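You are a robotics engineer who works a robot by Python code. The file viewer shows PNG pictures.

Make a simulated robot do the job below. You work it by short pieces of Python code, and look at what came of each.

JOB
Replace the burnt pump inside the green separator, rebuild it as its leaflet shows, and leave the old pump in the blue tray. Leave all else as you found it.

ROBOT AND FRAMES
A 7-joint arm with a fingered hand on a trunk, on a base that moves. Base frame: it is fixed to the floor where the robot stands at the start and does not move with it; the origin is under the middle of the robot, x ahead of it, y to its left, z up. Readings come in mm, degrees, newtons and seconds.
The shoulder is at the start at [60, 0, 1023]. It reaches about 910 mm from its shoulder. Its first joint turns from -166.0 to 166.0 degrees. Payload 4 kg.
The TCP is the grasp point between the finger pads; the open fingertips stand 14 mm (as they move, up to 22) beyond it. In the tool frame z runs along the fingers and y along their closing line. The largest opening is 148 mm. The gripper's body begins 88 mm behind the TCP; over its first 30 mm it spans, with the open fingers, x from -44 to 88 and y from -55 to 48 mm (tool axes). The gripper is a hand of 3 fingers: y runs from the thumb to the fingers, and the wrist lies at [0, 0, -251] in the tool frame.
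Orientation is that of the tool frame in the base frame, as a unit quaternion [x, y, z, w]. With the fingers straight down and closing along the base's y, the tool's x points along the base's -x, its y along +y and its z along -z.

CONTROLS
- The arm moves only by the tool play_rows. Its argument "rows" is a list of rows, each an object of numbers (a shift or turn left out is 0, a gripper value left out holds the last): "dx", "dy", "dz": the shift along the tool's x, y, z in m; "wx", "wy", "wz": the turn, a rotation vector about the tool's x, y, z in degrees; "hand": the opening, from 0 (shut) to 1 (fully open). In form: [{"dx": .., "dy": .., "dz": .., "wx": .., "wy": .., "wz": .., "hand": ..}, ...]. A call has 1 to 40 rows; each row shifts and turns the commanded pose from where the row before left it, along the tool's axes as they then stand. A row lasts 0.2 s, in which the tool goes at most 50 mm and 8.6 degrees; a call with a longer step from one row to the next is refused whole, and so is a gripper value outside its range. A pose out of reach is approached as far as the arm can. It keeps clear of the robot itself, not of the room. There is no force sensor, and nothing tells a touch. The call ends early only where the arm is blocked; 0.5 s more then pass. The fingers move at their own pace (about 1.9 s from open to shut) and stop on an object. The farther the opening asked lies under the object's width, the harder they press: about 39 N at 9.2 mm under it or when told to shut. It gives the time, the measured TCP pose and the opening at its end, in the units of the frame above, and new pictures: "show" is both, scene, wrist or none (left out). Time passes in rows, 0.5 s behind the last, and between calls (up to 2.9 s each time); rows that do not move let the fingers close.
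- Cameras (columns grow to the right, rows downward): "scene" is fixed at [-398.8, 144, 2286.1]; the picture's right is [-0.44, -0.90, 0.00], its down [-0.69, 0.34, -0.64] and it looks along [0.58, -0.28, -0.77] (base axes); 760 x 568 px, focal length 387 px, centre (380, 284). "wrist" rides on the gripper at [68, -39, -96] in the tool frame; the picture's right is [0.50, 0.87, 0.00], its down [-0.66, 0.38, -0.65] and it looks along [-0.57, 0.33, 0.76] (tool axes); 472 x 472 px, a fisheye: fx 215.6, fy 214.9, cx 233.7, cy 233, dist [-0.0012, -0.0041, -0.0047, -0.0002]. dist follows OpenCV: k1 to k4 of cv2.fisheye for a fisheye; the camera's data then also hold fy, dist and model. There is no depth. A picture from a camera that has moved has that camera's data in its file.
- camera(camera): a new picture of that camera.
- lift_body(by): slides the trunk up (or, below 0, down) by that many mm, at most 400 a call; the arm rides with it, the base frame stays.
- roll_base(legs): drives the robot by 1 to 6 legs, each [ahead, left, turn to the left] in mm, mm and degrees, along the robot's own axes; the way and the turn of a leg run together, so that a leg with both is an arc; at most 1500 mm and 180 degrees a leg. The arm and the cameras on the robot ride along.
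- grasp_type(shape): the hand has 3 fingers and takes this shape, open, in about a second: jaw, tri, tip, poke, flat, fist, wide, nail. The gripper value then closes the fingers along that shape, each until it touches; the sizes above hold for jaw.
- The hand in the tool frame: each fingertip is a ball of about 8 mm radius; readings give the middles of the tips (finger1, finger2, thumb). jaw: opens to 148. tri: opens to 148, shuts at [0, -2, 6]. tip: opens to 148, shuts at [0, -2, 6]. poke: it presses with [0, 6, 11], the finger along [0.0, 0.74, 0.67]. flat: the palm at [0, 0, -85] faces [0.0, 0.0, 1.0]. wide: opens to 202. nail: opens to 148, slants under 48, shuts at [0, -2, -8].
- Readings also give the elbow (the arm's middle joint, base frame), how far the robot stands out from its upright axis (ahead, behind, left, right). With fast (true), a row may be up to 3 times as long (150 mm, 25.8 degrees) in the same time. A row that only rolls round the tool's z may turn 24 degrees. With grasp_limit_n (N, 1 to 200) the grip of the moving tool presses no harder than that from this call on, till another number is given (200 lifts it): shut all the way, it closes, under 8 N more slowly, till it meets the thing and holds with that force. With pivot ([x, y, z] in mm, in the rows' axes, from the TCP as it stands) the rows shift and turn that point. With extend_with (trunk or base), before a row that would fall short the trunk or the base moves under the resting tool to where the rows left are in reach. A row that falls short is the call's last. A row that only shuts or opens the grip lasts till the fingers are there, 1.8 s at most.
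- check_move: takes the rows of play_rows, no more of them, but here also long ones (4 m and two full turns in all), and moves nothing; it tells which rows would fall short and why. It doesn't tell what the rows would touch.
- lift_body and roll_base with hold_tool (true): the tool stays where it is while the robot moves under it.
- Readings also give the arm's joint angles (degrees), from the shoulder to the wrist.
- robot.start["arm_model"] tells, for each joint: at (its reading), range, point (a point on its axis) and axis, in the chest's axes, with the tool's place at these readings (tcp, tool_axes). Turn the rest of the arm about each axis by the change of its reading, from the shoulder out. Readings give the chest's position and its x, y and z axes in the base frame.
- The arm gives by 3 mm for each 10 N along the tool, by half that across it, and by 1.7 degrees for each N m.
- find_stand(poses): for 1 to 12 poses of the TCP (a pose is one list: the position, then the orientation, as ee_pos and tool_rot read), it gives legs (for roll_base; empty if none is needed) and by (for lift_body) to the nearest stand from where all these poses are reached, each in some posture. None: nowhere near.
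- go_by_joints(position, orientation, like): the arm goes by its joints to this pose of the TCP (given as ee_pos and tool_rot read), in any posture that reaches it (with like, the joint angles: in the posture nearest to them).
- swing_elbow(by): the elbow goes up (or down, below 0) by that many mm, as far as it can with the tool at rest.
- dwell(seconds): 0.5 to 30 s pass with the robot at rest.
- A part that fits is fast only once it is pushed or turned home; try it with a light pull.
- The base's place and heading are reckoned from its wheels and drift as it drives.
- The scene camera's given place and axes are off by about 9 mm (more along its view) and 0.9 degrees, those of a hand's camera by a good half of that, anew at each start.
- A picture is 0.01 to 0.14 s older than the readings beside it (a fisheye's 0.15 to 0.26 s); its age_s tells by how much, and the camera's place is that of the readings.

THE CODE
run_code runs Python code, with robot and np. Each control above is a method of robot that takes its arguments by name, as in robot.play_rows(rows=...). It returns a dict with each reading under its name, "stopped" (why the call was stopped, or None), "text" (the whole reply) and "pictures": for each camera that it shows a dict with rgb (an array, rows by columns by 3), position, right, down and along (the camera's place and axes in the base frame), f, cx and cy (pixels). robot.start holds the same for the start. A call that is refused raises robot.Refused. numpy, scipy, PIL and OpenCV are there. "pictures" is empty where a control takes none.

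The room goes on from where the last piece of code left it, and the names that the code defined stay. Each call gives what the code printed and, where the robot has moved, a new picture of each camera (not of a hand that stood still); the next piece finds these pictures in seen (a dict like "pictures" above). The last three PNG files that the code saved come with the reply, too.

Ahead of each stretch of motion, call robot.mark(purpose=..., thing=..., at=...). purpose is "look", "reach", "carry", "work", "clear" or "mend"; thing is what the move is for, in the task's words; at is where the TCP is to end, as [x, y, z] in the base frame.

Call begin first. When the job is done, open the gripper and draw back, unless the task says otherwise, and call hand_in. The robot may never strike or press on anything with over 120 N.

Request:
begin()

```text
The code runs in /workdir/runs/start0.
time_s: 0.0
ee_pos: [339.0, -100.4, 1056.8]
tool_rot: [0.0, 1.0, 0.0, 0.0]
gripper_width: 147.9
shape: jaw
fingertips: [[70.9, 41.1, 6.1], [-70.9, 40.5, 5.5], [0.1, -82.3, 6.7]]
joint angles: [19.3, -10.3, -0.3, 115.9, -0.1, 74.4, -109.6]
elbow: [38.8, 10.6, 1361.2]
trunk travel left (down, up): [-458.0, 132.0]
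robot x, y, heading: [-3.8, -1.5, 0.4]
stands out: [422.0, 285.0, 339.0, 261.0]
chest position: [0.3, 0.1, 1022.9]
chest axes: [[1.0, 0.0, 0.0], [0.0, 1.0, -0.0001], [0.0, 0.0001, 1.0]]
at 0 s; pictures: scene, wrist
```

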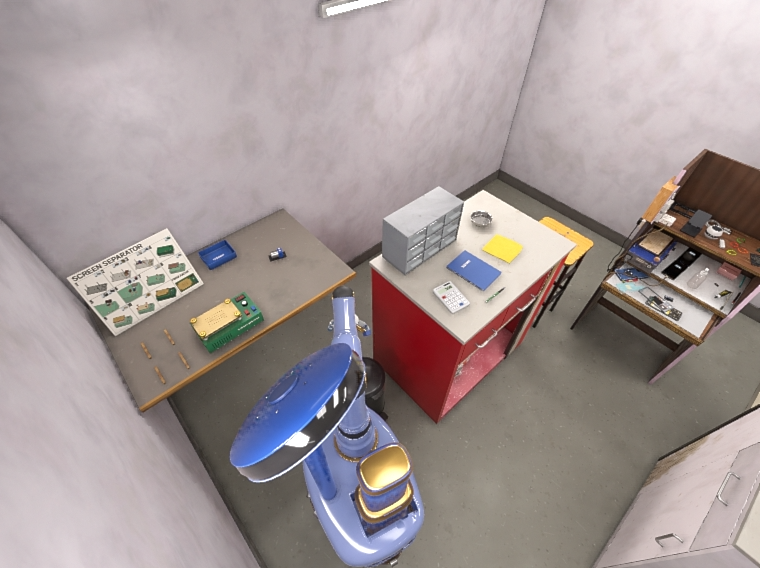

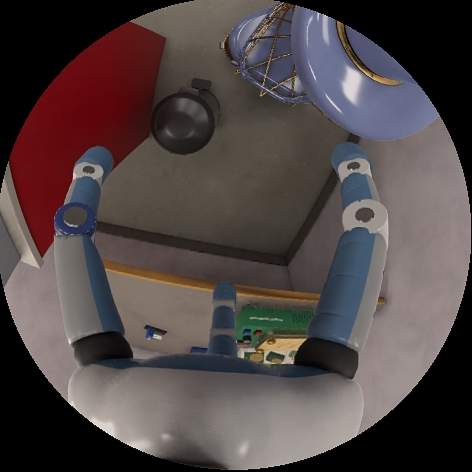

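```python
from PIL import Image
import json
s=robot.start
for k,v in s.items():
    if k!='pictures': print(k,':',v)
for c,p in s['pictures'].items():
    print(c,{k:v for k,v in p.items() if k!='rgb'})
im=Image.fromarray(s['pictures']['scene']['rgb'])
im.crop((50,190,370,430)).resize((1600,1200),Image.LANCZOS).save('a.png')
im.crop((60,220,220,340)).resize((1600,1200),Image.LANCZOS).save('b.png')
```

```text
stopped : None
text : time_s: 0.0
ee_pos: [339.0, -100.4, 1056.8]
tool_rot: [0.0, 1.0, 0.0, 0.0]
gripper_width: 147.9
shape: jaw
fingertips: [[70.9, 41.1, 6.1], [-70.9, 40.5, 5.5], [0.1, -82.3, 6.7]]
joint angles: [19.3, -10.3, -0.3, 115.9, -0.1, 74.4, -109.6]
elbow: [38.8, 10.6, 1361.2]
trunk travel left (down, up): [-458.0, 132.0]
robot x, y, heading: [-3.8, -1.5, 0.4]
stands out: [422.0, 285.0, 339.0, 261.0]
chest position: [0.3, 0.1, 1022.9]
chest axes: [[1.0, 0.0, 0.0], [0.0, 1.0, -0.0001], [0.0, 0.0001, 1.0]]
time_s : 0.0
ee_pos : [339.0, -100.4, 1056.8]
tool_rot : [0.0, 1.0, 0.0, 0.0]
gripper_width : 147.9
shape : jaw
fingertips : [[70.9, 41.1, 6.1], [-70.9, 40.5, 5.5], [0.1, -82.3, 6.7]]
joint angles : [19.3, -10.3, -0.3, 115.9, -0.1, 74.4, -109.6]
elbow : [38.8, 10.6, 1361.2]
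trunk travel left (down, up) : [-458.0, 132.0]
robot x, y, heading : [-3.8, -1.5, 0.4]
stands out : [422.0, 285.0, 339.0, 261.0]
chest position : [0.3, 0.1, 1022.9]
chest axes : [[1.0, 0.0, 0.0], [0.0, 1.0, -0.0001], [0.0, 0.0001, 1.0]]
arm_model : {'at': [19.25, -10.32, -0.33, 115.9, -0.07, 74.42, -109.57], 'range': [[-164.0, 164.0], [-84.0, 118.0], [-147.0, 147.0], [2.0, 147.0], [-164.0, 164.0], [-115.0, 115.0], [-172.0, 172.0]], 'point': [[60.0, 0.0, -161.7], [60.0, -0.1, 0.2], [42.9, 5.9, 99.5], [36.9, 7.8, 337.9], [140.1, -28.9, 345.3], [339.7, -99.9, 286.2], [339.7, -99.9, 216.2]], 'axis': [[0.0, 0.0001, -1.0], [0.3298, 0.9441, 0.0], [-0.1692, 0.059, 0.9838], [0.3351, 0.9422, 0.0011], [0.9076, -0.3225, -0.2686], [0.3348, 0.9423, 0.0], [-0.0001, 0.0, -1.0]], 'slides': [False, False, False, False, False, False, False], 'tcp': [339.7, -99.9, 35.5], 'tool_axes': [[-1.0, -0.0001, 0.0001], [-0.0001, 1.0, 0.0], [-0.0001, 0.0, -1.0]]}
scene {'position': array([-398.8,  144. , 2286.1]), 'right': array([-0.4374, -0.8993,  0.    ]), 'down': array([-0.6895,  0.3354, -0.642 ]), 'along': array([ 0.5773, -0.2808, -0.7667]), 'f': 387.3, 'cx': 380.0, 'cy': 284.0, 'age_s': 0.099}
wrist {'position': array([ 271.8, -138.3, 1153.4]), 'right': array([-5.011e-01,  8.654e-01,  6.000e-04]), 'down': array([0.6561, 0.3794, 0.6525]), 'along': array([ 0.5644,  0.3274, -0.7579]), 'f': 215.6, 'cx': 233.7, 'cy': 233.0, 'fy': 214.9, 'dist': array([-0.0012, -0.0041, -0.0047, -0.0002]), 'model': 'fisheye', 'age_s': 0.238}
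at 0 s; pictures: a.png, b.png
```

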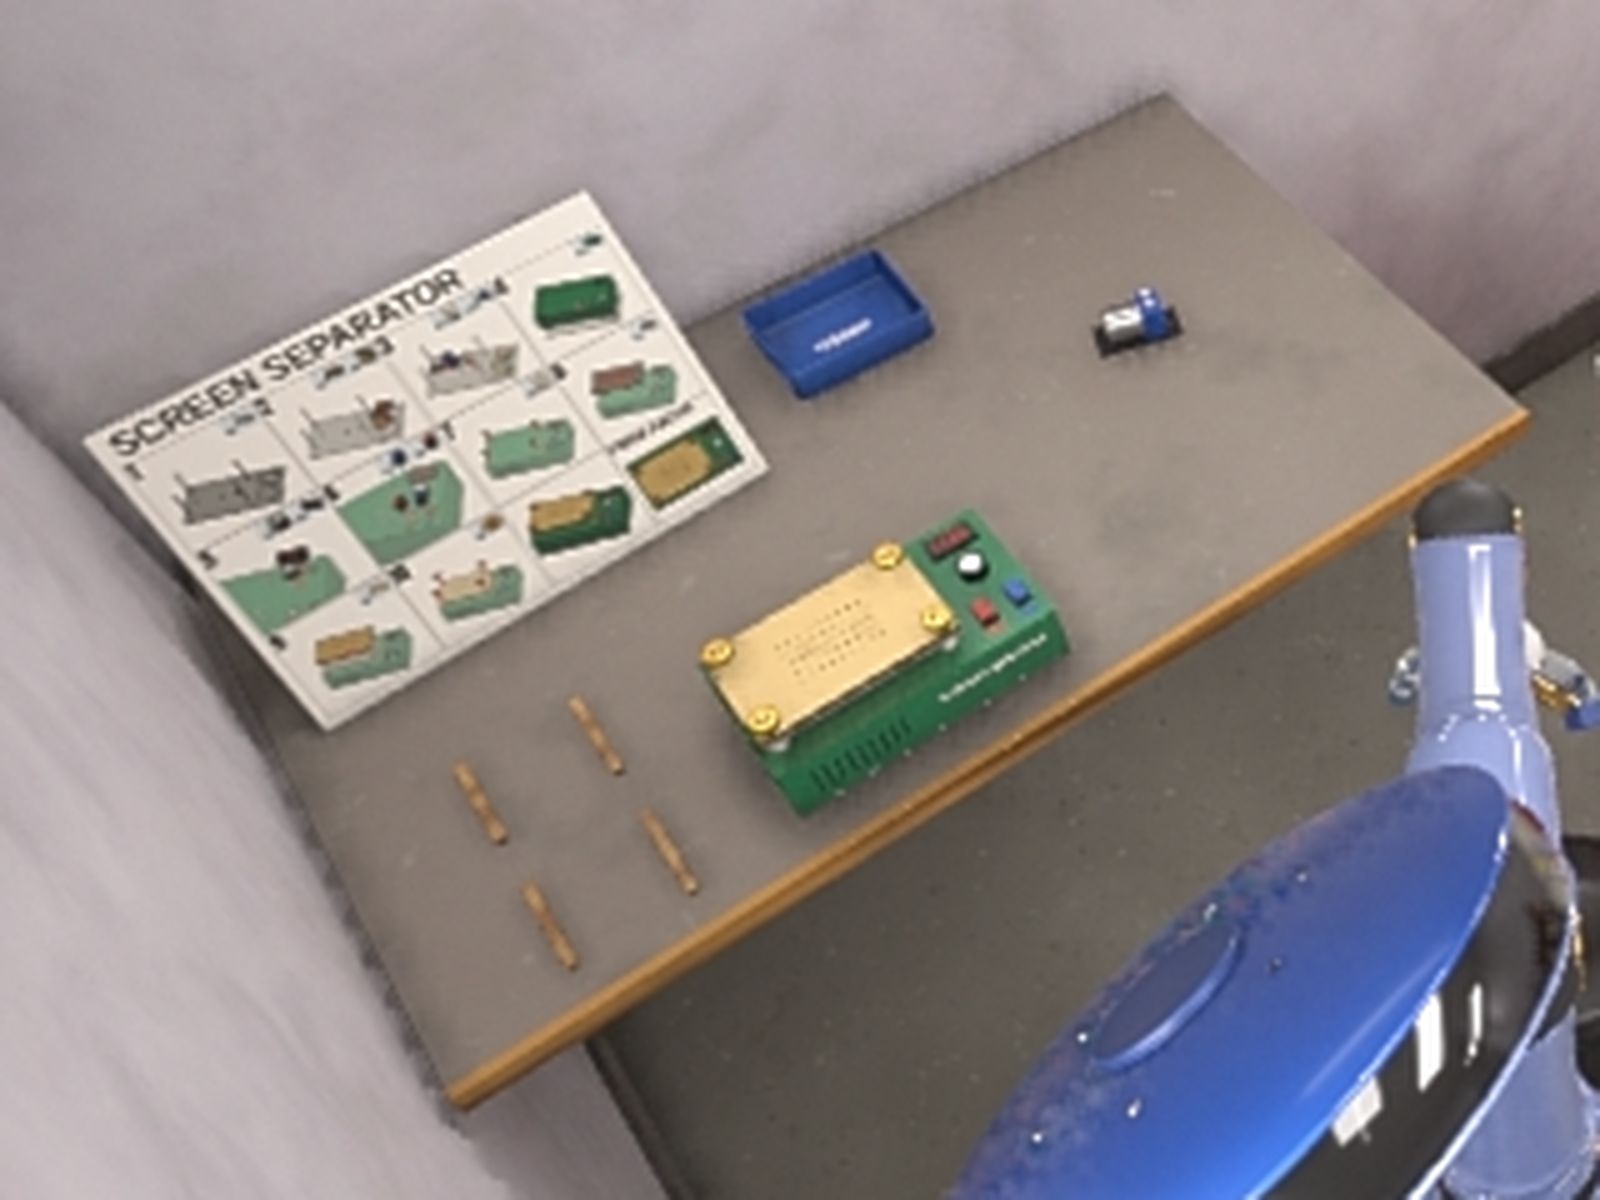

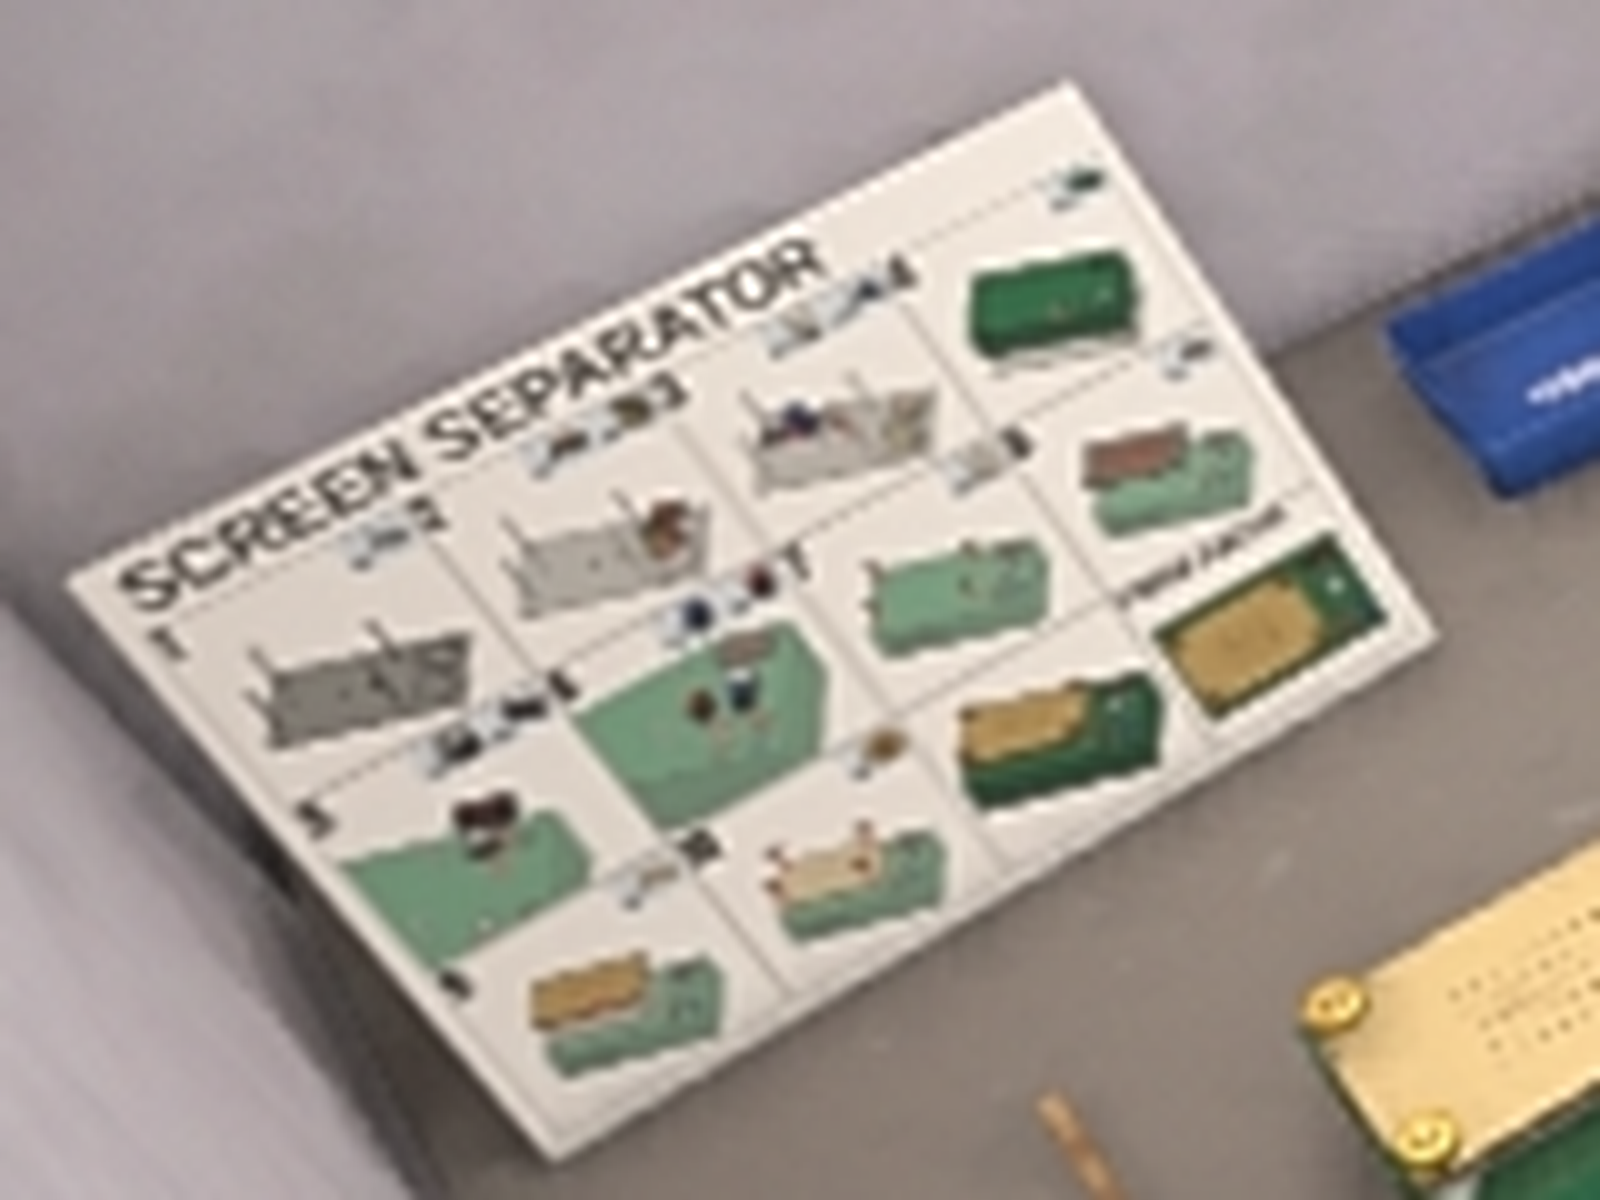

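```python
import cv2, numpy as np
from scipy.spatial.transform import Rotation as Rot
np.set_printoptions(precision=1,suppress=True,linewidth=150)
def axes(p):
    R=np.array([p['right'],p['down'],p['along']],float).T
    u,_,vt=np.linalg.svd(R); return u@vt
def ray(p,u,v):
    if p.get('model')=='fisheye':
        x=(u-p['cx'])/p['f']; y=(v-p['cy'])/p['fy']; td=np.hypot(x,y); k=p['dist']; t=td
        for _ in range(20):
            t=td/(1+k[0]*t**2+k[1]*t**4+k[2]*t**6+k[3]*t**8)
        d=np.array([np.sin(t)*x/max(td,1e-9),np.sin(t)*y/max(td,1e-9),np.cos(t)])
    else:
        d=np.array([(u-p['cx'])/p['f'],(v-p['cy'])/p['f'],1.]); d/=np.linalg.norm(d)
    return np.array(p['position'],float),axes(p)@d
def proj(p,P):
    P=np.asarray(P,float); c=(P-np.array(p['position']))@axes(p)
    if p.get('model')=='fisheye':
        r=np.hypot(c[...,0],c[...,1]); t=np.arctan2(r,c[...,2]); k=p['dist']
        td=t*(1+k[0]*t**2+k[1]*t**4+k[2]*t**6+k[3]*t**8); r=np.maximum(r,1e-9)
        return np.stack([p['cx']+p['f']*td*c[...,0]/r,p['cy']+p['fy']*td*c[...,1]/r],-1)
    return np.stack([p['cx']+p['f']*c[...,0]/c[...,2],p['cy']+p['f']*c[...,1]/c[...,2]],-1)
def onz(p,u,v,z):
    o,d=ray(p,u,v); return o+d*(z-o[2])/d[2]
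def tri(obs):
    A=np.zeros((3,3));b=np.zeros(3)
    for p,u,v in obs:
        o,d=ray(p,u,v); M=np.eye(3)-np.outer(d,d); A+=M;b+=M@o
    X=np.linalg.solve(A,b)
    return X,[np.round(proj(p,X)-[u,v],1) for p,u,v in obs]
def crop(p,box,sc,name,grid=False):
    x0,y0,x1,y1=box
    im=Image.fromarray(p['rgb']).crop(box).resize((int((x1-x0)*sc),int((y1-y0)*sc)),Image.BICUBIC)
    im.save(name); return im
S0=s['pictures']['scene'];W0=s['pictures']['wrist']
crop(W0,(90,240,400,380),5,'a.png')
sc=lambda x,y:(50+x/5-0.5,190+y/5-0.5)
print(tri([(S0,*sc(1140,325)),(W0,155,333)]))
for z in (700,750,800):
    print(z,[onz(S0,*sc(*q),z) for q in [(450,1090),(1525,408),(1167,92),(1140,335),(840,330),(805,810),(1068,650)]])
```

```text
(array([1109.7,   -2.8,  839.9]), [array([ 1.3, -1.3]), array([ 2.4, -0.3])])
700 [array([628.3, 771.9, 700. ]), array([ 939.9, -351.3,  700. ]), array([1637.6, -156.2,  700. ]), array([1233.3,   -2.5,  700. ]), array([1390.3,  302.3,  700. ]), array([772. , 453.1, 700. ]), array([842.6, 185.1, 700. ])]
750 [array([595.9, 752.1, 750. ]), array([ 897.7, -335.7,  750. ]), array([1573.4, -146.7,  750. ]), array([1181.8,    2.1,  750. ]), array([1333.9,  297.4,  750. ]), array([735.1, 443.3, 750. ]), array([803.5, 183.8, 750. ])]
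800 [array([563.6, 732.3, 800. ]), array([ 855.5, -320.1,  800. ]), array([1509.2, -137.3,  800. ]), array([1130.4,    6.7,  800. ]), array([1277.5,  292.4,  800. ]), array([698.2, 433.6, 800. ]), array([764.3, 182.5, 800. ])]
at 0 s; pictures: a.png
```

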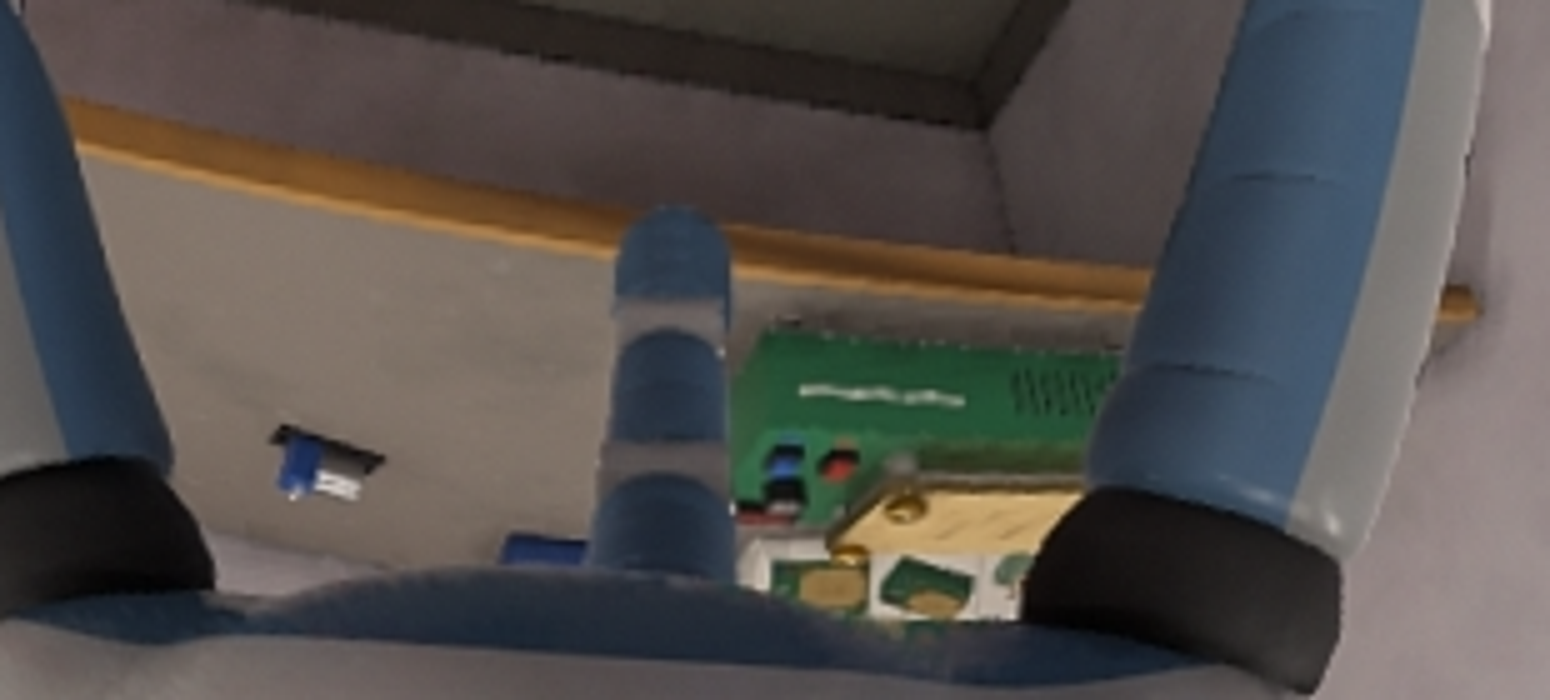

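```python
wc=lambda x,y:(90+x/5-0.5,240+y/5-0.5)
print('corner',tri([(S0,*sc(450,1090)),(W0,*wc(1478,318))]))
print('knob',tri([(S0,*sc(935,617)),(W0,*wc(905,512))]))
print('knob2',tri([(S0,*sc(888,555)),(W0,*wc(848,560))]))
print('red',tri([(S0,*sc(985,607)),(W0,*wc(840,470))]))
print('blue',tri([(S0,*sc(1016,588)),(W0,*wc(785,470))]))
print('pumpbase',tri([(S0,*sc(1182,330)),(W0,*wc(280,427))]),tri([(S0,*sc(1100,357)),(W0,*wc(385,458))]))
print('cover corner',tri([(S0,*sc(1068,650)),(W0,*wc(770,332))]))
def topview(p,z,xr,yr,res,name=None,grid=100,R2=np.eye(2),o=np.zeros(2)):
    xs=np.arange(xr[1],xr[0],-res); ys=np.arange(yr[1],yr[0],-res)
    X,Y=np.meshgrid(xs,ys,indexing='ij')
    XY=np.stack([X,Y],-1)@R2.T+o
    uv=proj(p,np.dstack([XY,np.full_like(X,z)])).astype(np.float32)
    im=cv2.remap(p['rgb'],uv[...,0],uv[...,1],cv2.INTER_CUBIC)
    if grid:
        ov=im.copy()
        for x in np.arange(np.ceil(xr[0]/grid)*grid,xr[1],grid):
            r=int(round((xr[1]-x)/res)); cv2.line(ov,(0,r),(im.shape[1],r),(255,255,0),1); cv2.putText(im,str(int(x)),(2,r-2),0,0.45,(255,255,0),1); cv2.putText(ov,str(int(x)),(2,r-2),0,0.45,(255,255,0),1)
        for y in np.arange(np.ceil(yr[0]/grid)*grid,yr[1],grid):
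            c=int(round((yr[1]-y)/res)); cv2.line(ov,(c,0),(c,im.shape[0]),(255,255,0),1); cv2.putText(im,str(int(y)),(c+2,12),0,0.45,(255,255,0),1); cv2.putText(ov,str(int(y)),(c+2,12),0,0.45,(255,255,0),1)
        im=cv2.addWeighted(im,0.7,ov,0.3,0)
    if name: Image.fromarray(im).save(name)
    return im
topview(S0,820,(-400,1700),(-1100,1100),1.6,'a.png');
topview(S0,0,(-600,1900),(-1300,1200),2,'b.png');
```

```text
corner (array([543.2, 722.8, 822.1]), [array([0.3, 1.3]), array([-0.6,  1.1])])
knob (array([754.9, 271.6, 924.8]), [array([ 0.2, -0.8]), array([ 1. , -0.8])])
knob2 (array([840.4, 292.7, 926.9]), [array([ 0.4, -1.1]), array([ 1.3, -0.9])])
red (array([766.4, 232.5, 899.4]), [array([ 0.1, -0.5]), array([ 0.6, -0.5])])
blue (array([776.3, 201.5, 900.2]), [array([ 0.3, -0.9]), array([ 1.2, -0.8])])
pumpbase (array([1105.6,  -45.2,  819. ]), [array([ 1.8, -1.6]), array([ 3. , -0.3])]) (array([1111. ,   44.2,  814.8]), [array([ 1.5, -1.7]), array([ 2.8, -0.6])])
cover corner (array([754. , 179.7, 819.6]), [array([ 0.2, -1. ]), array([ 1.2, -0.9])])
at 0 s; pictures: a.png, b.png
```

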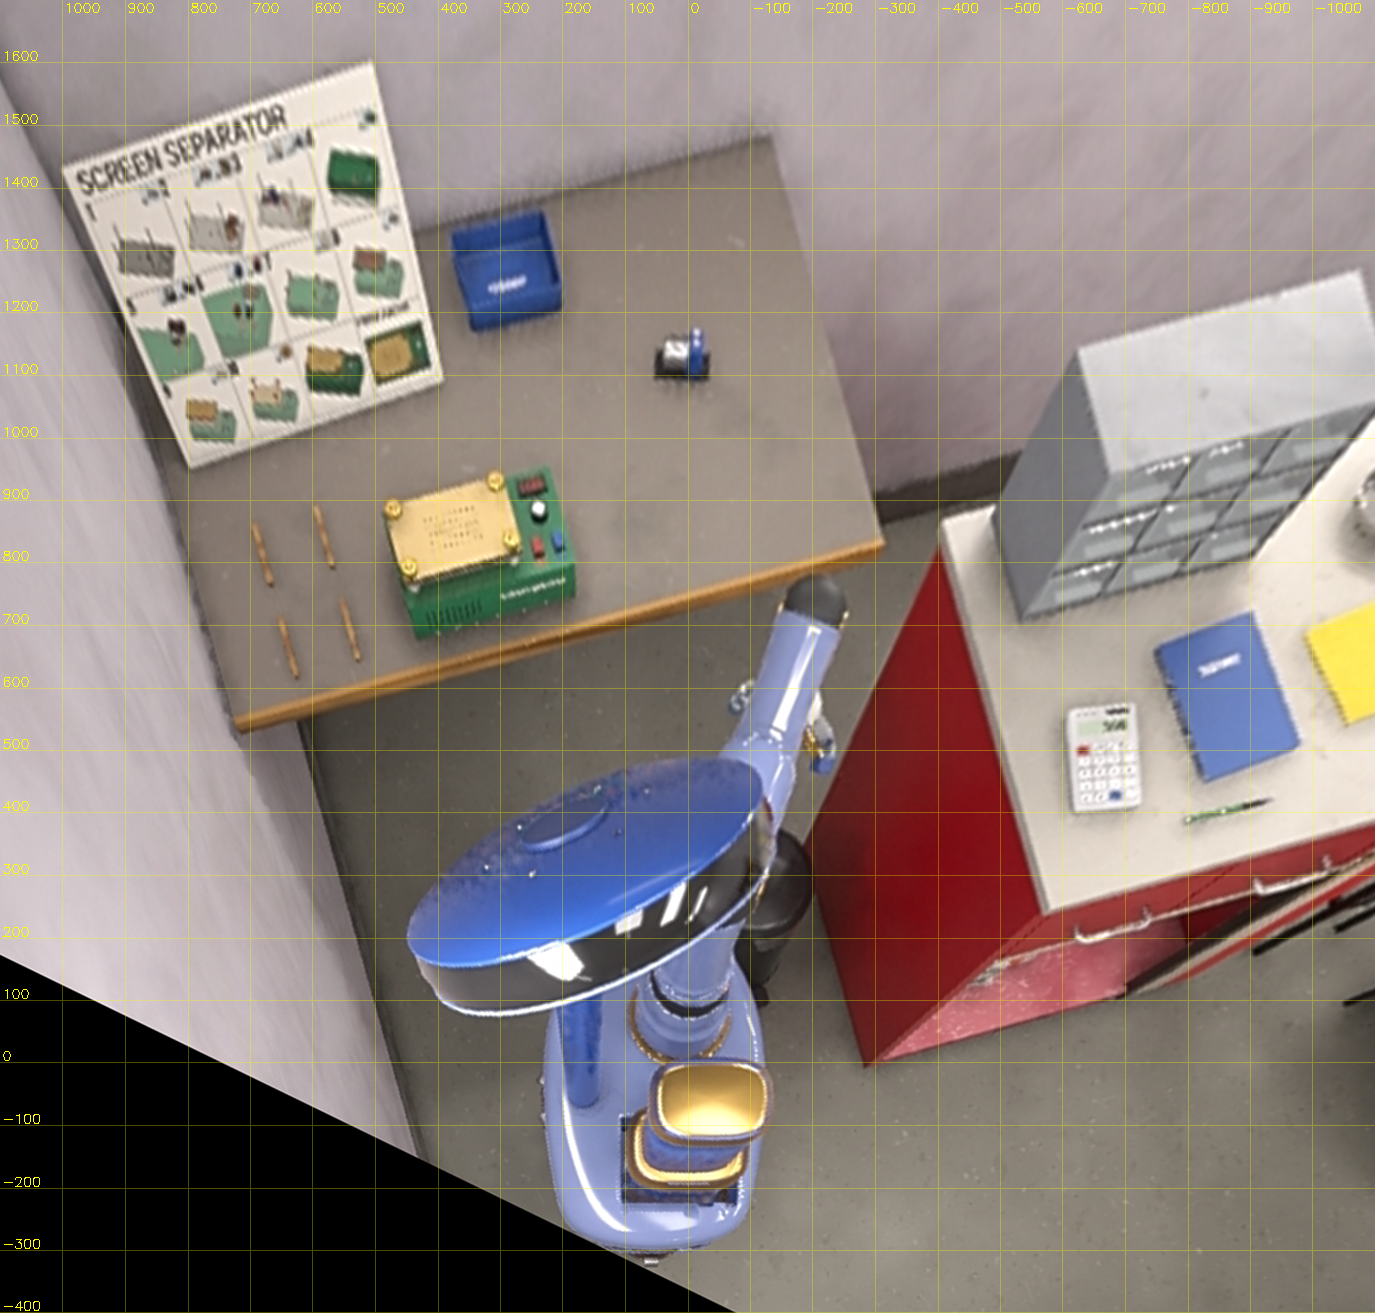

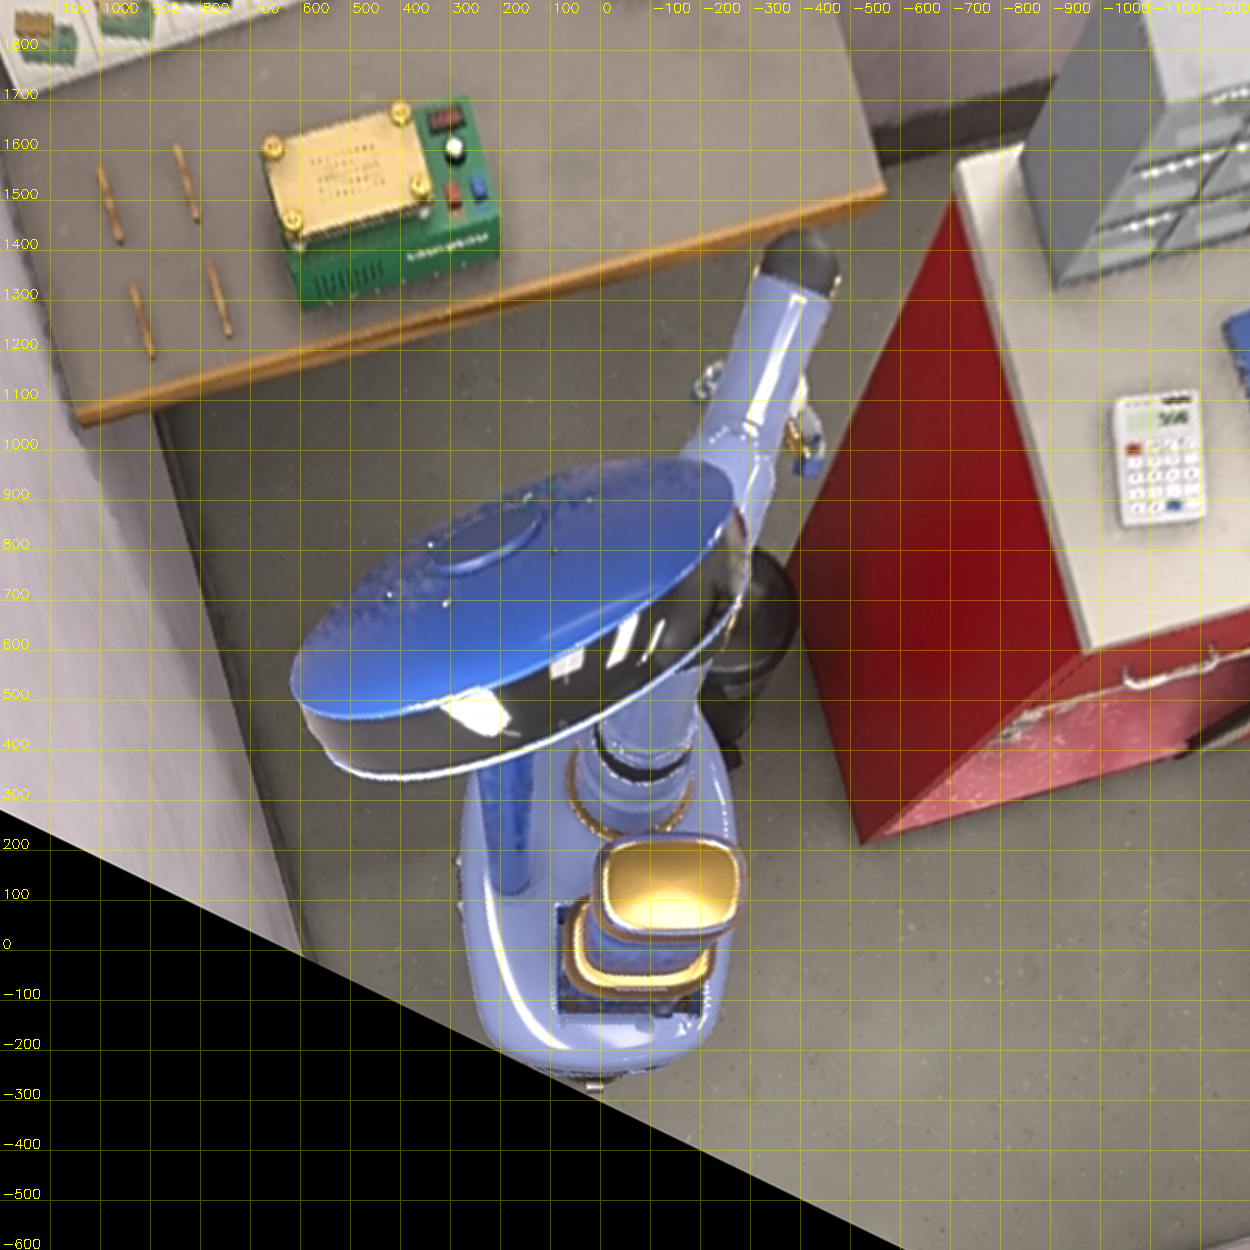

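```python
crop(S0,(280,320,460,568),5,'a.png')
crop(W0,(130,0,472,190),4,'b.png')
print(tri([(S0,367,376),(W0,183,122)]))
TH=np.radians(15.7)
R2=np.array([[np.cos(TH),-np.sin(TH)],[np.sin(TH),np.cos(TH)]])
topview(S0,820,(650,1450),(-600,650),0.9,'c.png',R2=R2,grid=50);
am=s['arm_model']
def fk(q,chest=np.array([0,0,0.]),Rc=np.eye(3)):
    R=np.eye(3);t=np.zeros(3);pts=[]
    for i in range(7):
        a=np.array(am['axis'][i]);a/=np.linalg.norm(a);p=np.array(am['point'][i])
        pts.append(R@p+t)
        Ri=Rot.from_rotvec(a*np.radians(q[i]-am['at'][i])).as_matrix()
        t=t+R@(p-Ri@p);R=R@Ri
    return Rc@(R@np.array(am['tcp'])+t)+chest, Rc@R@np.array(am['tool_axes']).T, [Rc@p+chest for p in pts]
print(fk([0,0,0,0,0,0,0]))
```

```text
(array([ 491.2, -217.2,  371. ]), [array([ 1., -0.]), array([1. , 1.1])])
(array([ 60. ,  -0.2, 911. ]), array([[-0., -1.,  0.],
       [ 1., -0., -0.],
       [ 0.,  0.,  1.]]), [array([  60. ,    0. , -161.7]), array([60. , -0.1,  0.2]), array([ 60. ,  -0.1, 101.1]), array([ 96.5,  -0.1, 336.8]), array([ 59.9,  -0. , 440.3]), array([ 60. ,  -0.1, 660.3]), array([ 60. ,  -0.1, 730.3])])
at 0 s; pictures: a.png, b.png, c.png
```

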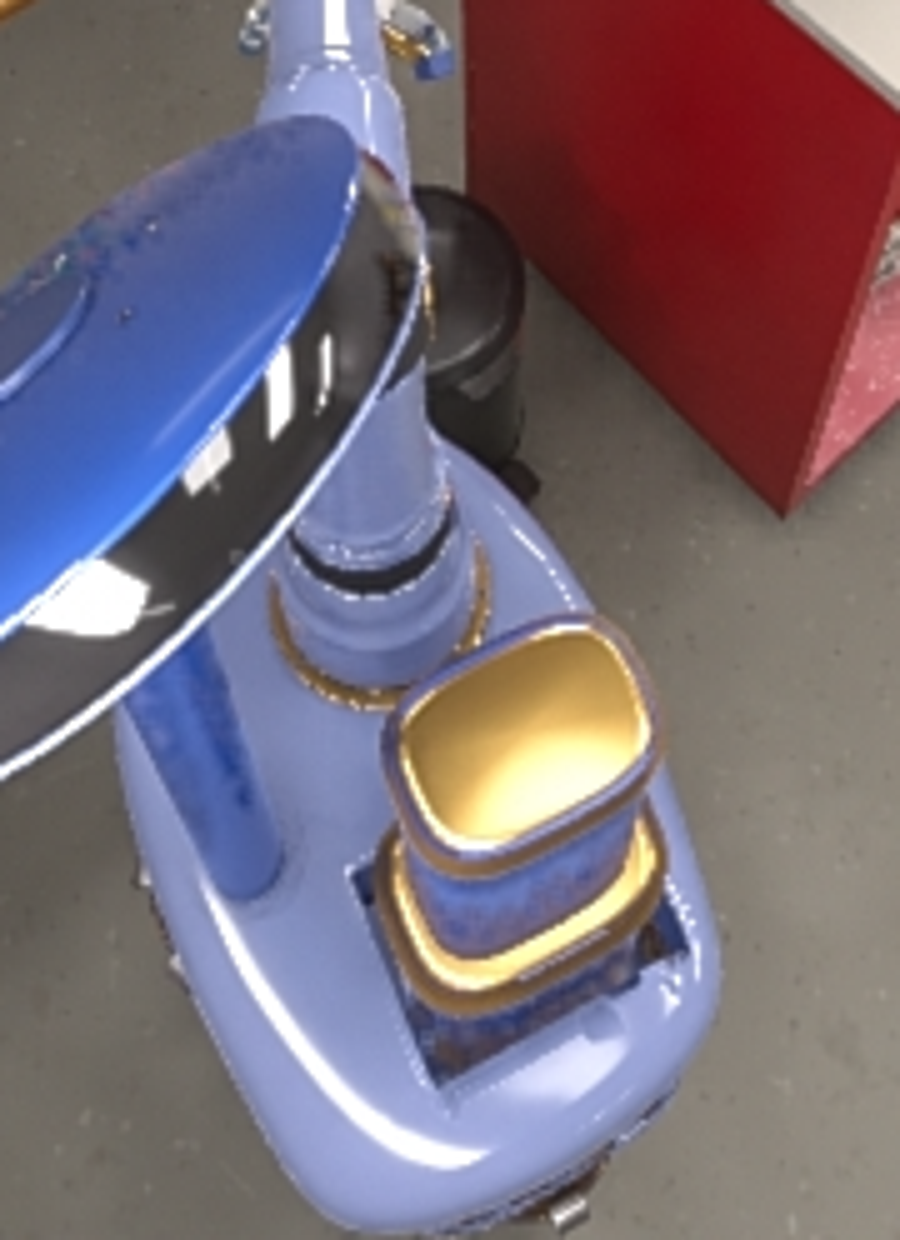

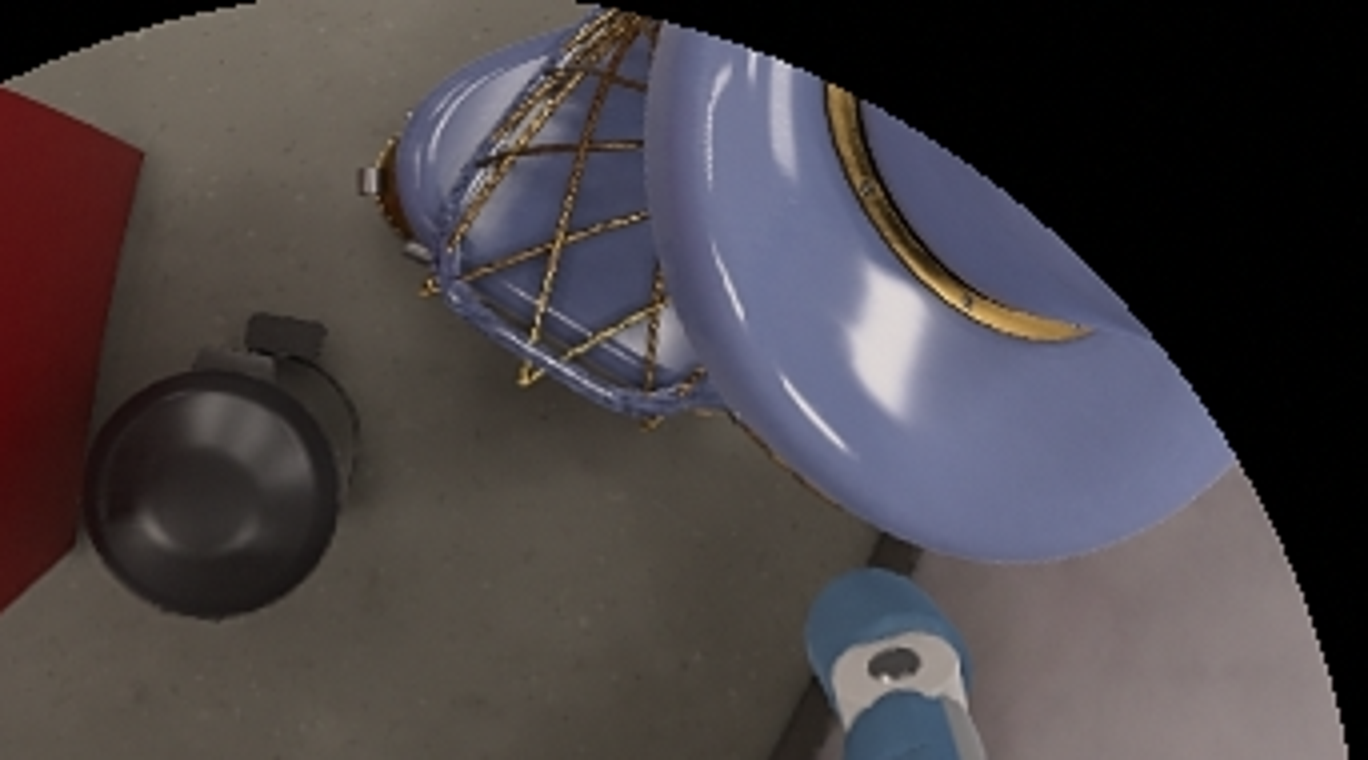

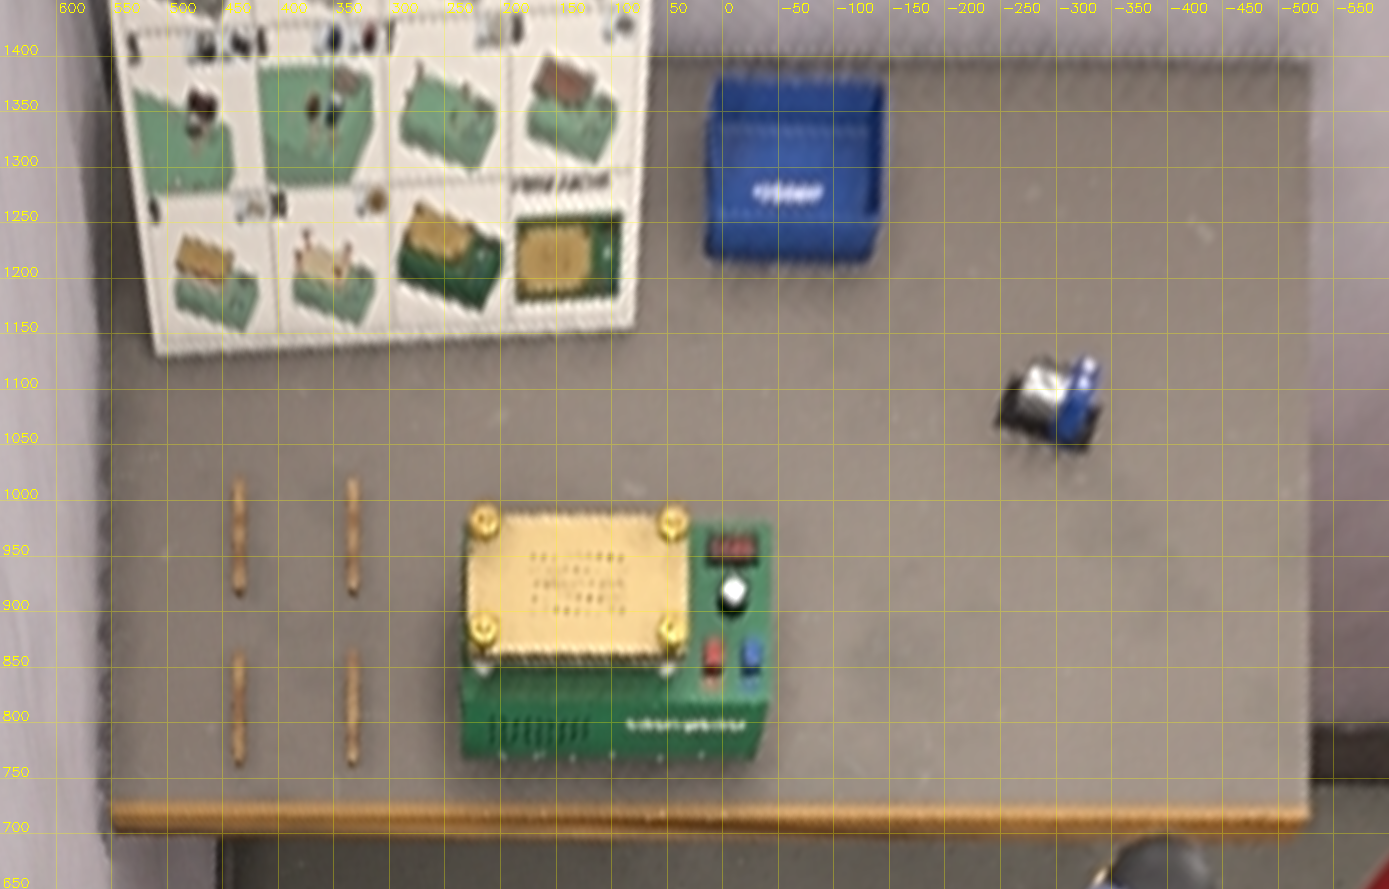

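```python
w=lambda x,y:(130+x/4-.5,y/4-.5)
for z in (800,850):
    print(z,[onz(W0,*w(*q),z) for q in [(650,100),(700,370),(850,510),(1000,562),(1130,535),(1235,465)]])
for z in (200,350,500):
    print(z,[onz(W0,*w(*q),z) for q in [(425,290),(525,382),(650,425),(730,410)]])
print([onz(W0,*w(*q),50) for q in [(362,180),(415,252),(800,480)]])
def T2B(u,v,z): 
    xy=R2@np.array([u,v]); return np.array([xy[0],xy[1],z])
def B2T(P):
    P=np.asarray(P,float); return np.array([*(R2.T@P[:2]),P[2]])
def Rdown(yaw):  # yaw 0: tool y along table v
    return Rot.from_euler('z',np.degrees(TH)+yaw,degrees=True).as_matrix()@np.diag([-1,1,-1.])
def pose(u,v,z,R): return [*T2B(u,v,z),*Rot.from_matrix(R).as_quat()]
ps=[pose(850,100,950,Rdown(0)),pose(810,385,840,Rdown(90)),pose(970,385,840,Rdown(90)),pose(1070,-295,850,Rdown(90)),pose(1265,-60,850,Rdown(90)),pose(850,-200,860,Rdown(90))]
ps=[[float(x) for x in p] for p in ps]
print(robot.find_stand(poses=ps)['text'])
print(robot.find_stand(poses=ps[:4]+ps[5:])['text'])
```

```text
800 [array([ 136.7, -116.2,  800. ]), array([225.2, -36.4, 800. ]), array([231.2,  54.9, 800. ]), array([195.1, 136.5, 800. ]), array([122.8, 192.9, 800. ]), array([ 26.7, 227.6, 800. ])]
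850 [array([ 155.8, -119.3,  850. ]), array([231.8, -50.8, 850. ]), array([236.9,  27.5, 850. ]), array([206. ,  97.6, 850. ]), array([143.9, 146. , 850. ]), array([ 61.4, 175.8, 850. ])]
200 [array([ 233.9, -150. ,  200. ]), array([268.4,  -9.6, 200. ]), array([232.4, 128.1, 200. ]), array([162.5, 190.8, 200. ])]
350 [array([ 239.8, -148.2,  350. ]), array([268.9, -29.9, 350. ]), array([238.6,  86.2, 350. ]), array([179.7, 139. , 350. ])]
500 [array([ 245.8, -146.3,  500. ]), array([269.5, -50.1, 500. ]), array([244.8,  44.3, 500. ]), array([196.9,  87.2, 500. ])]
[array([ 136.5, -288.3,   50. ]), array([ 190.7, -186.9,   50. ]), array([160.2, 378.4,  50. ])]
legs: [[600.0, 225.0, 0.0]]
by: -100.0
legs: [[600.0, 225.0, 0.0]]
by: -100.0
at 0 s; pictures: scene, wrist
```

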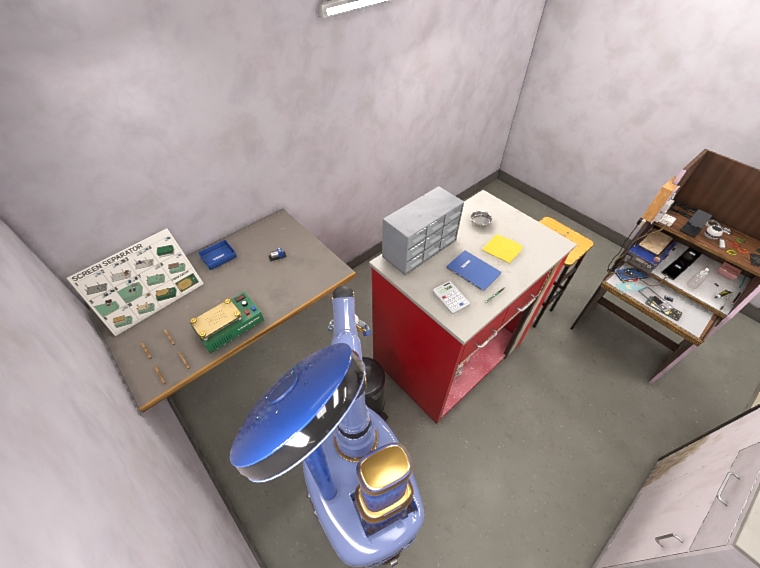

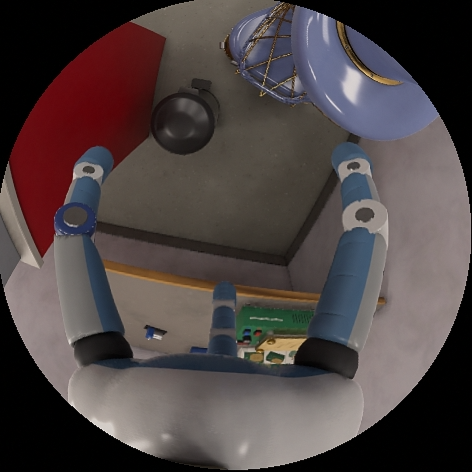

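```python
def sim(legs):
    x=y=h=0; best=1e9; out=[]
    for a,l,t in legs:
        n=100
        for i in range(n):
            hm=h+np.radians(t)/n/2
            x+=(a*np.cos(hm)-l*np.sin(hm))/n; y+=(a*np.sin(hm)+l*np.cos(hm))/n; h+=np.radians(t)/n
            d=np.array([491-x,-217-y]); bx=d[0]*np.cos(h)+d[1]*np.sin(h); by=-d[0]*np.sin(h)+d[1]*np.cos(h)
            c=np.hypot(max(abs(bx)-280,0),max(abs(by)-261,0))-123
            best=min(best,c)
        out.append((B2T([x,y,0]),np.degrees(h)))
    return best,out
print(sim([[433,161,15.7]]))
print(sim([[90,105,15.7],[347,12,0]]))
print(sim([[60,105,15.7],[377,8,0]]))
print(onz(S0,355.6,440,861),onz(S0,355.6,440,820))
```

```text
(np.float64(-62.30519213877803), [(array([449.5, 100. ,   0. ]), np.float64(15.699999999999987))])
(np.float64(20.120531463817173), [(array([103.2,  91.4,   0. ]), np.float64(15.699999999999987)), (array([450.2, 103.4,   0. ]), np.float64(15.699999999999987))])
(np.float64(35.22024089463585), [(array([73.5, 95.5,  0. ]), np.float64(15.699999999999987)), (array([450.5, 103.5,   0. ]), np.float64(15.699999999999987))])
[ 55.9  20.2 861. ] [ 69.   16.6 820. ]
at 0 s; pictures: none, as the robot has not moved
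```

```python
print(sim([[50,110,15.7],[383,0,0]]))
robot.mark(purpose='reach',thing='green separator',at=[760,213,1057])
r=robot.roll_base(legs=[[50,110,15.7],[383,0,0]])
print(r['text'])
```

```text
(np.float64(41.73001954370986), [(array([ 64.4, 101.8,   0. ]), np.float64(15.699999999999987)), (array([447.4, 101.8,   0. ]), np.float64(15.699999999999987))])
time_s: 3.9
ee_pos: [750.6, 213.1, 1057.5]
tool_rot: [-0.135, 0.991, 0.0, -0.001]
gripper_width: 147.9
shape: jaw
fingertips: [[70.9, 41.1, 6.1], [-70.9, 40.5, 5.5], [0.1, -82.3, 6.7]]
joint angles: [19.3, -10.3, -0.3, 115.9, -0.1, 74.5, -109.6]
elbow: [429.7, 232.4, 1361.6]
trunk travel left (down, up): [-458.0, 132.0]
robot x, y, heading: [395.4, 220.3, 15.5]
stands out: [422.0, 335.0, 339.0, 313.0]
chest position: [396.5, 219.4, 1023.0]
chest axes: [[0.9632, 0.2689, -0.0001], [-0.2689, 0.9632, -0.0001], [0.0001, 0.0001, 1.0]]
at 4 s; pictures: scene, wrist
```

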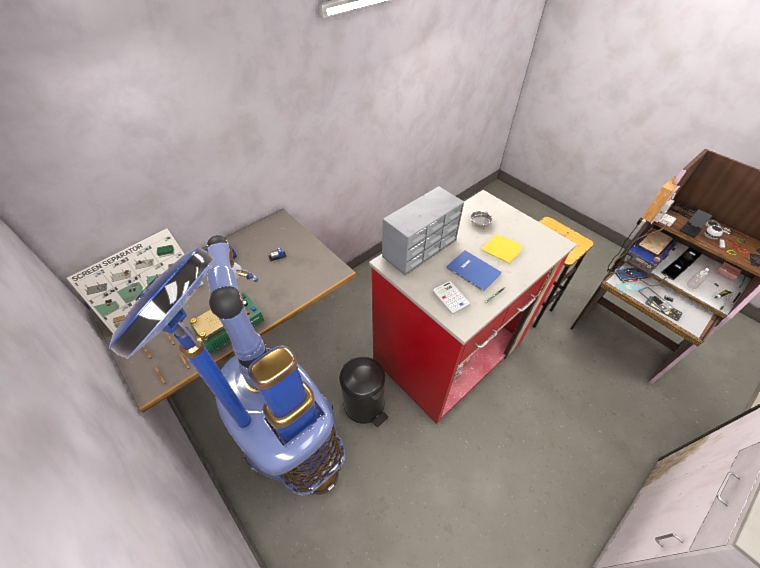

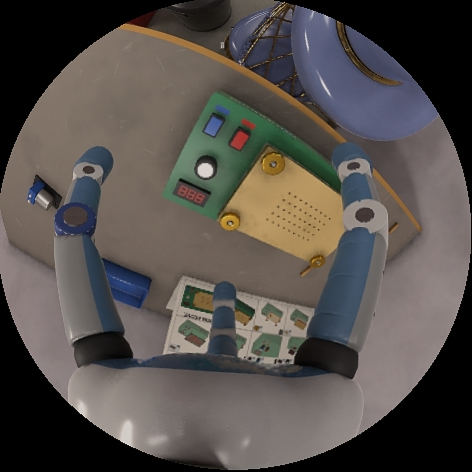

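```python
from scipy.spatial.transform import Slerp
RT=Rot.from_euler('z',TH).as_matrix()
def toT(p):
    q=dict(p); q['position']=RT.T@np.array(p['position']);
    for k in ('right','down','along'): q[k]=RT.T@np.array(p[k])
    return q
def Rd(yaw=0,tilt=0,tdir=0):
    # table frame; tilt leans the fingers toward heading tdir
    R=Rot.from_euler('z',yaw,degrees=True).as_matrix()@np.diag([-1,1,-1.])
    ax=np.array([np.sin(np.radians(tdir)),-np.cos(np.radians(tdir)),0])
    return Rot.from_rotvec(ax*np.radians(tilt)).as_matrix()@R
def meas(r):
    return RT.T@np.array(r['ee_pos']), RT.T@Rot.from_quat(r['tool_rot']).as_matrix()
last=r
cmdP,cmdR=meas(r); cmdH=1.0
LOG=[]
def snap(tag='',r=None):
    global last
    c=robot.camera(camera='wrist'); p=toT(c['pictures']['wrist']); p['tag']=tag
    p['P'],p['R']=meas(last); p['cP']=cmdP.copy(); p['cR']=cmdR.copy(); p['tips']=np.array(last['fingertips']); p['q']=last['joint angles']
    LOG.append(p); return p
def plan(wps,v=40,w=7.5,blend=30,ease=True):
    # wps: (P,R or None,hand or None); returns list of (P,R,h)
    Ps=[cmdP];Rs=[cmdR];Hs=[cmdH]
    for wp in wps:
        wp=list(wp)+[None]*(3-len(wp))
        Ps.append(np.array(wp[0],float)); Rs.append(Rs[-1] if wp[1] is None else wp[1]); Hs.append(Hs[-1] if wp[2] is None else wp[2])
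    ts=[0]
    for i in range(1,len(Ps)):
        a=np.degrees(Rot.from_matrix(Rs[i-1].T@Rs[i]).magnitude())
        ts.append(ts[-1]+max(np.linalg.norm(Ps[i]-Ps[i-1])/v,a/w,1e-3))
    ts=np.array(ts);Ps=np.array(Ps);sl=Slerp(ts,Rot.from_matrix(Rs));T=ts[-1]
    lin=lambda t:np.array([np.interp(t,ts,Ps[:,k]) for k in range(3)])
    def at(t):
        for i in range(1,len(ts)-1):
            b=min(blend/v,(ts[i]-ts[i-1])/2,(ts[i+1]-ts[i])/2)
            if b>0 and abs(t-ts[i])<b:
                x=(t-ts[i]+b)/(2*b); return (1-x)**2*lin(ts[i]-b)+2*x*(1-x)*Ps[i]+x*x*lin(ts[i]+b)
        return lin(t)
    if ease and T>1.0:
        n=int(np.ceil(T+1.0)); wt=np.ones(n); wt[0]=wt[-1]=0.5
    else:
        n=max(1,int(np.ceil(T-1e-6))); wt=np.ones(n)
    tt=np.minimum(np.cumsum(wt)/wt.sum()*T,T)
    return [(at(t),sl([t]).as_matrix()[0],float(np.interp(t,ts,Hs))) for t in tt]
def torows(seq):
    P,R=cmdP,cmdR;rows=[]
    for p,r_,h in seq:
        d=R.T@(p-P)/1000; w=Rot.from_matrix(R.T@r_).as_rotvec(degrees=True)
        rows.append(dict(dx=float(d[0]),dy=float(d[1]),dz=float(d[2]),wx=float(w[0]),wy=float(w[1]),wz=float(w[2]),hand=float(np.clip(h,0,1))));P,R=p,r_
    return rows
def status(r=None):
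    r=r or last; P,R=meas(r)
    print('t',r['time_s'],'P',P,'err',P-cmdP,'rot err',np.round(Rot.from_matrix(R@cmdR.T).as_rotvec(degrees=True),2).tolist(),'w',r['gripper_width'],'q',r['joint angles'],'chestz',r['chest position'][2],'stopped',r['stopped'])
def play(seq,**kw):
    global cmdP,cmdR,cmdH,last
    for i in range(0,len(seq),40):
        part=seq[i:i+40]
        last=robot.play_rows(rows=torows(part),**kw)
        cmdP,cmdR,cmdH=part[-1]
        if last['stopped']:
            print(last['text']); status(); cmdP,cmdR=meas(last); raise RuntimeError('stopped')
    status(); return last
def go(wps,v=40,w=7.5,blend=30,ease=True,**kw): return play(plan(wps,v,w,blend,ease),**kw)
def chk(wps,**kw): print(robot.check_move(rows=torows(plan(wps,**kw))[:40])['text'])
def mark(purpose,thing,P): robot.mark(purpose=purpose,thing=thing,at=[float(round(x,1)) for x in RT@np.array(P,float)])
CAM=np.array([68,-39,-96.])
p0=snap('arrive')
print(cmdP)
R1=Rd(-30,25,0); P1=np.array([1065,205,1105])-R1@CAM; print(P1)
chk([(P1,R1)])
crop(p0,(140,70,400,370),4,'a.png');
```

```text
[ 780.3    2.  1057.5]
[1176.6  204.8 1051.1]
every row is in reach
fingertips at the last pose, as now bent (base frame): [[1025.0, 576.0, 1029.0], [1151.0, 538.0, 1081.0], [1063.0, 440.0, 1029.0]]
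at 4 s; pictures: scene, wrist, a.png
```

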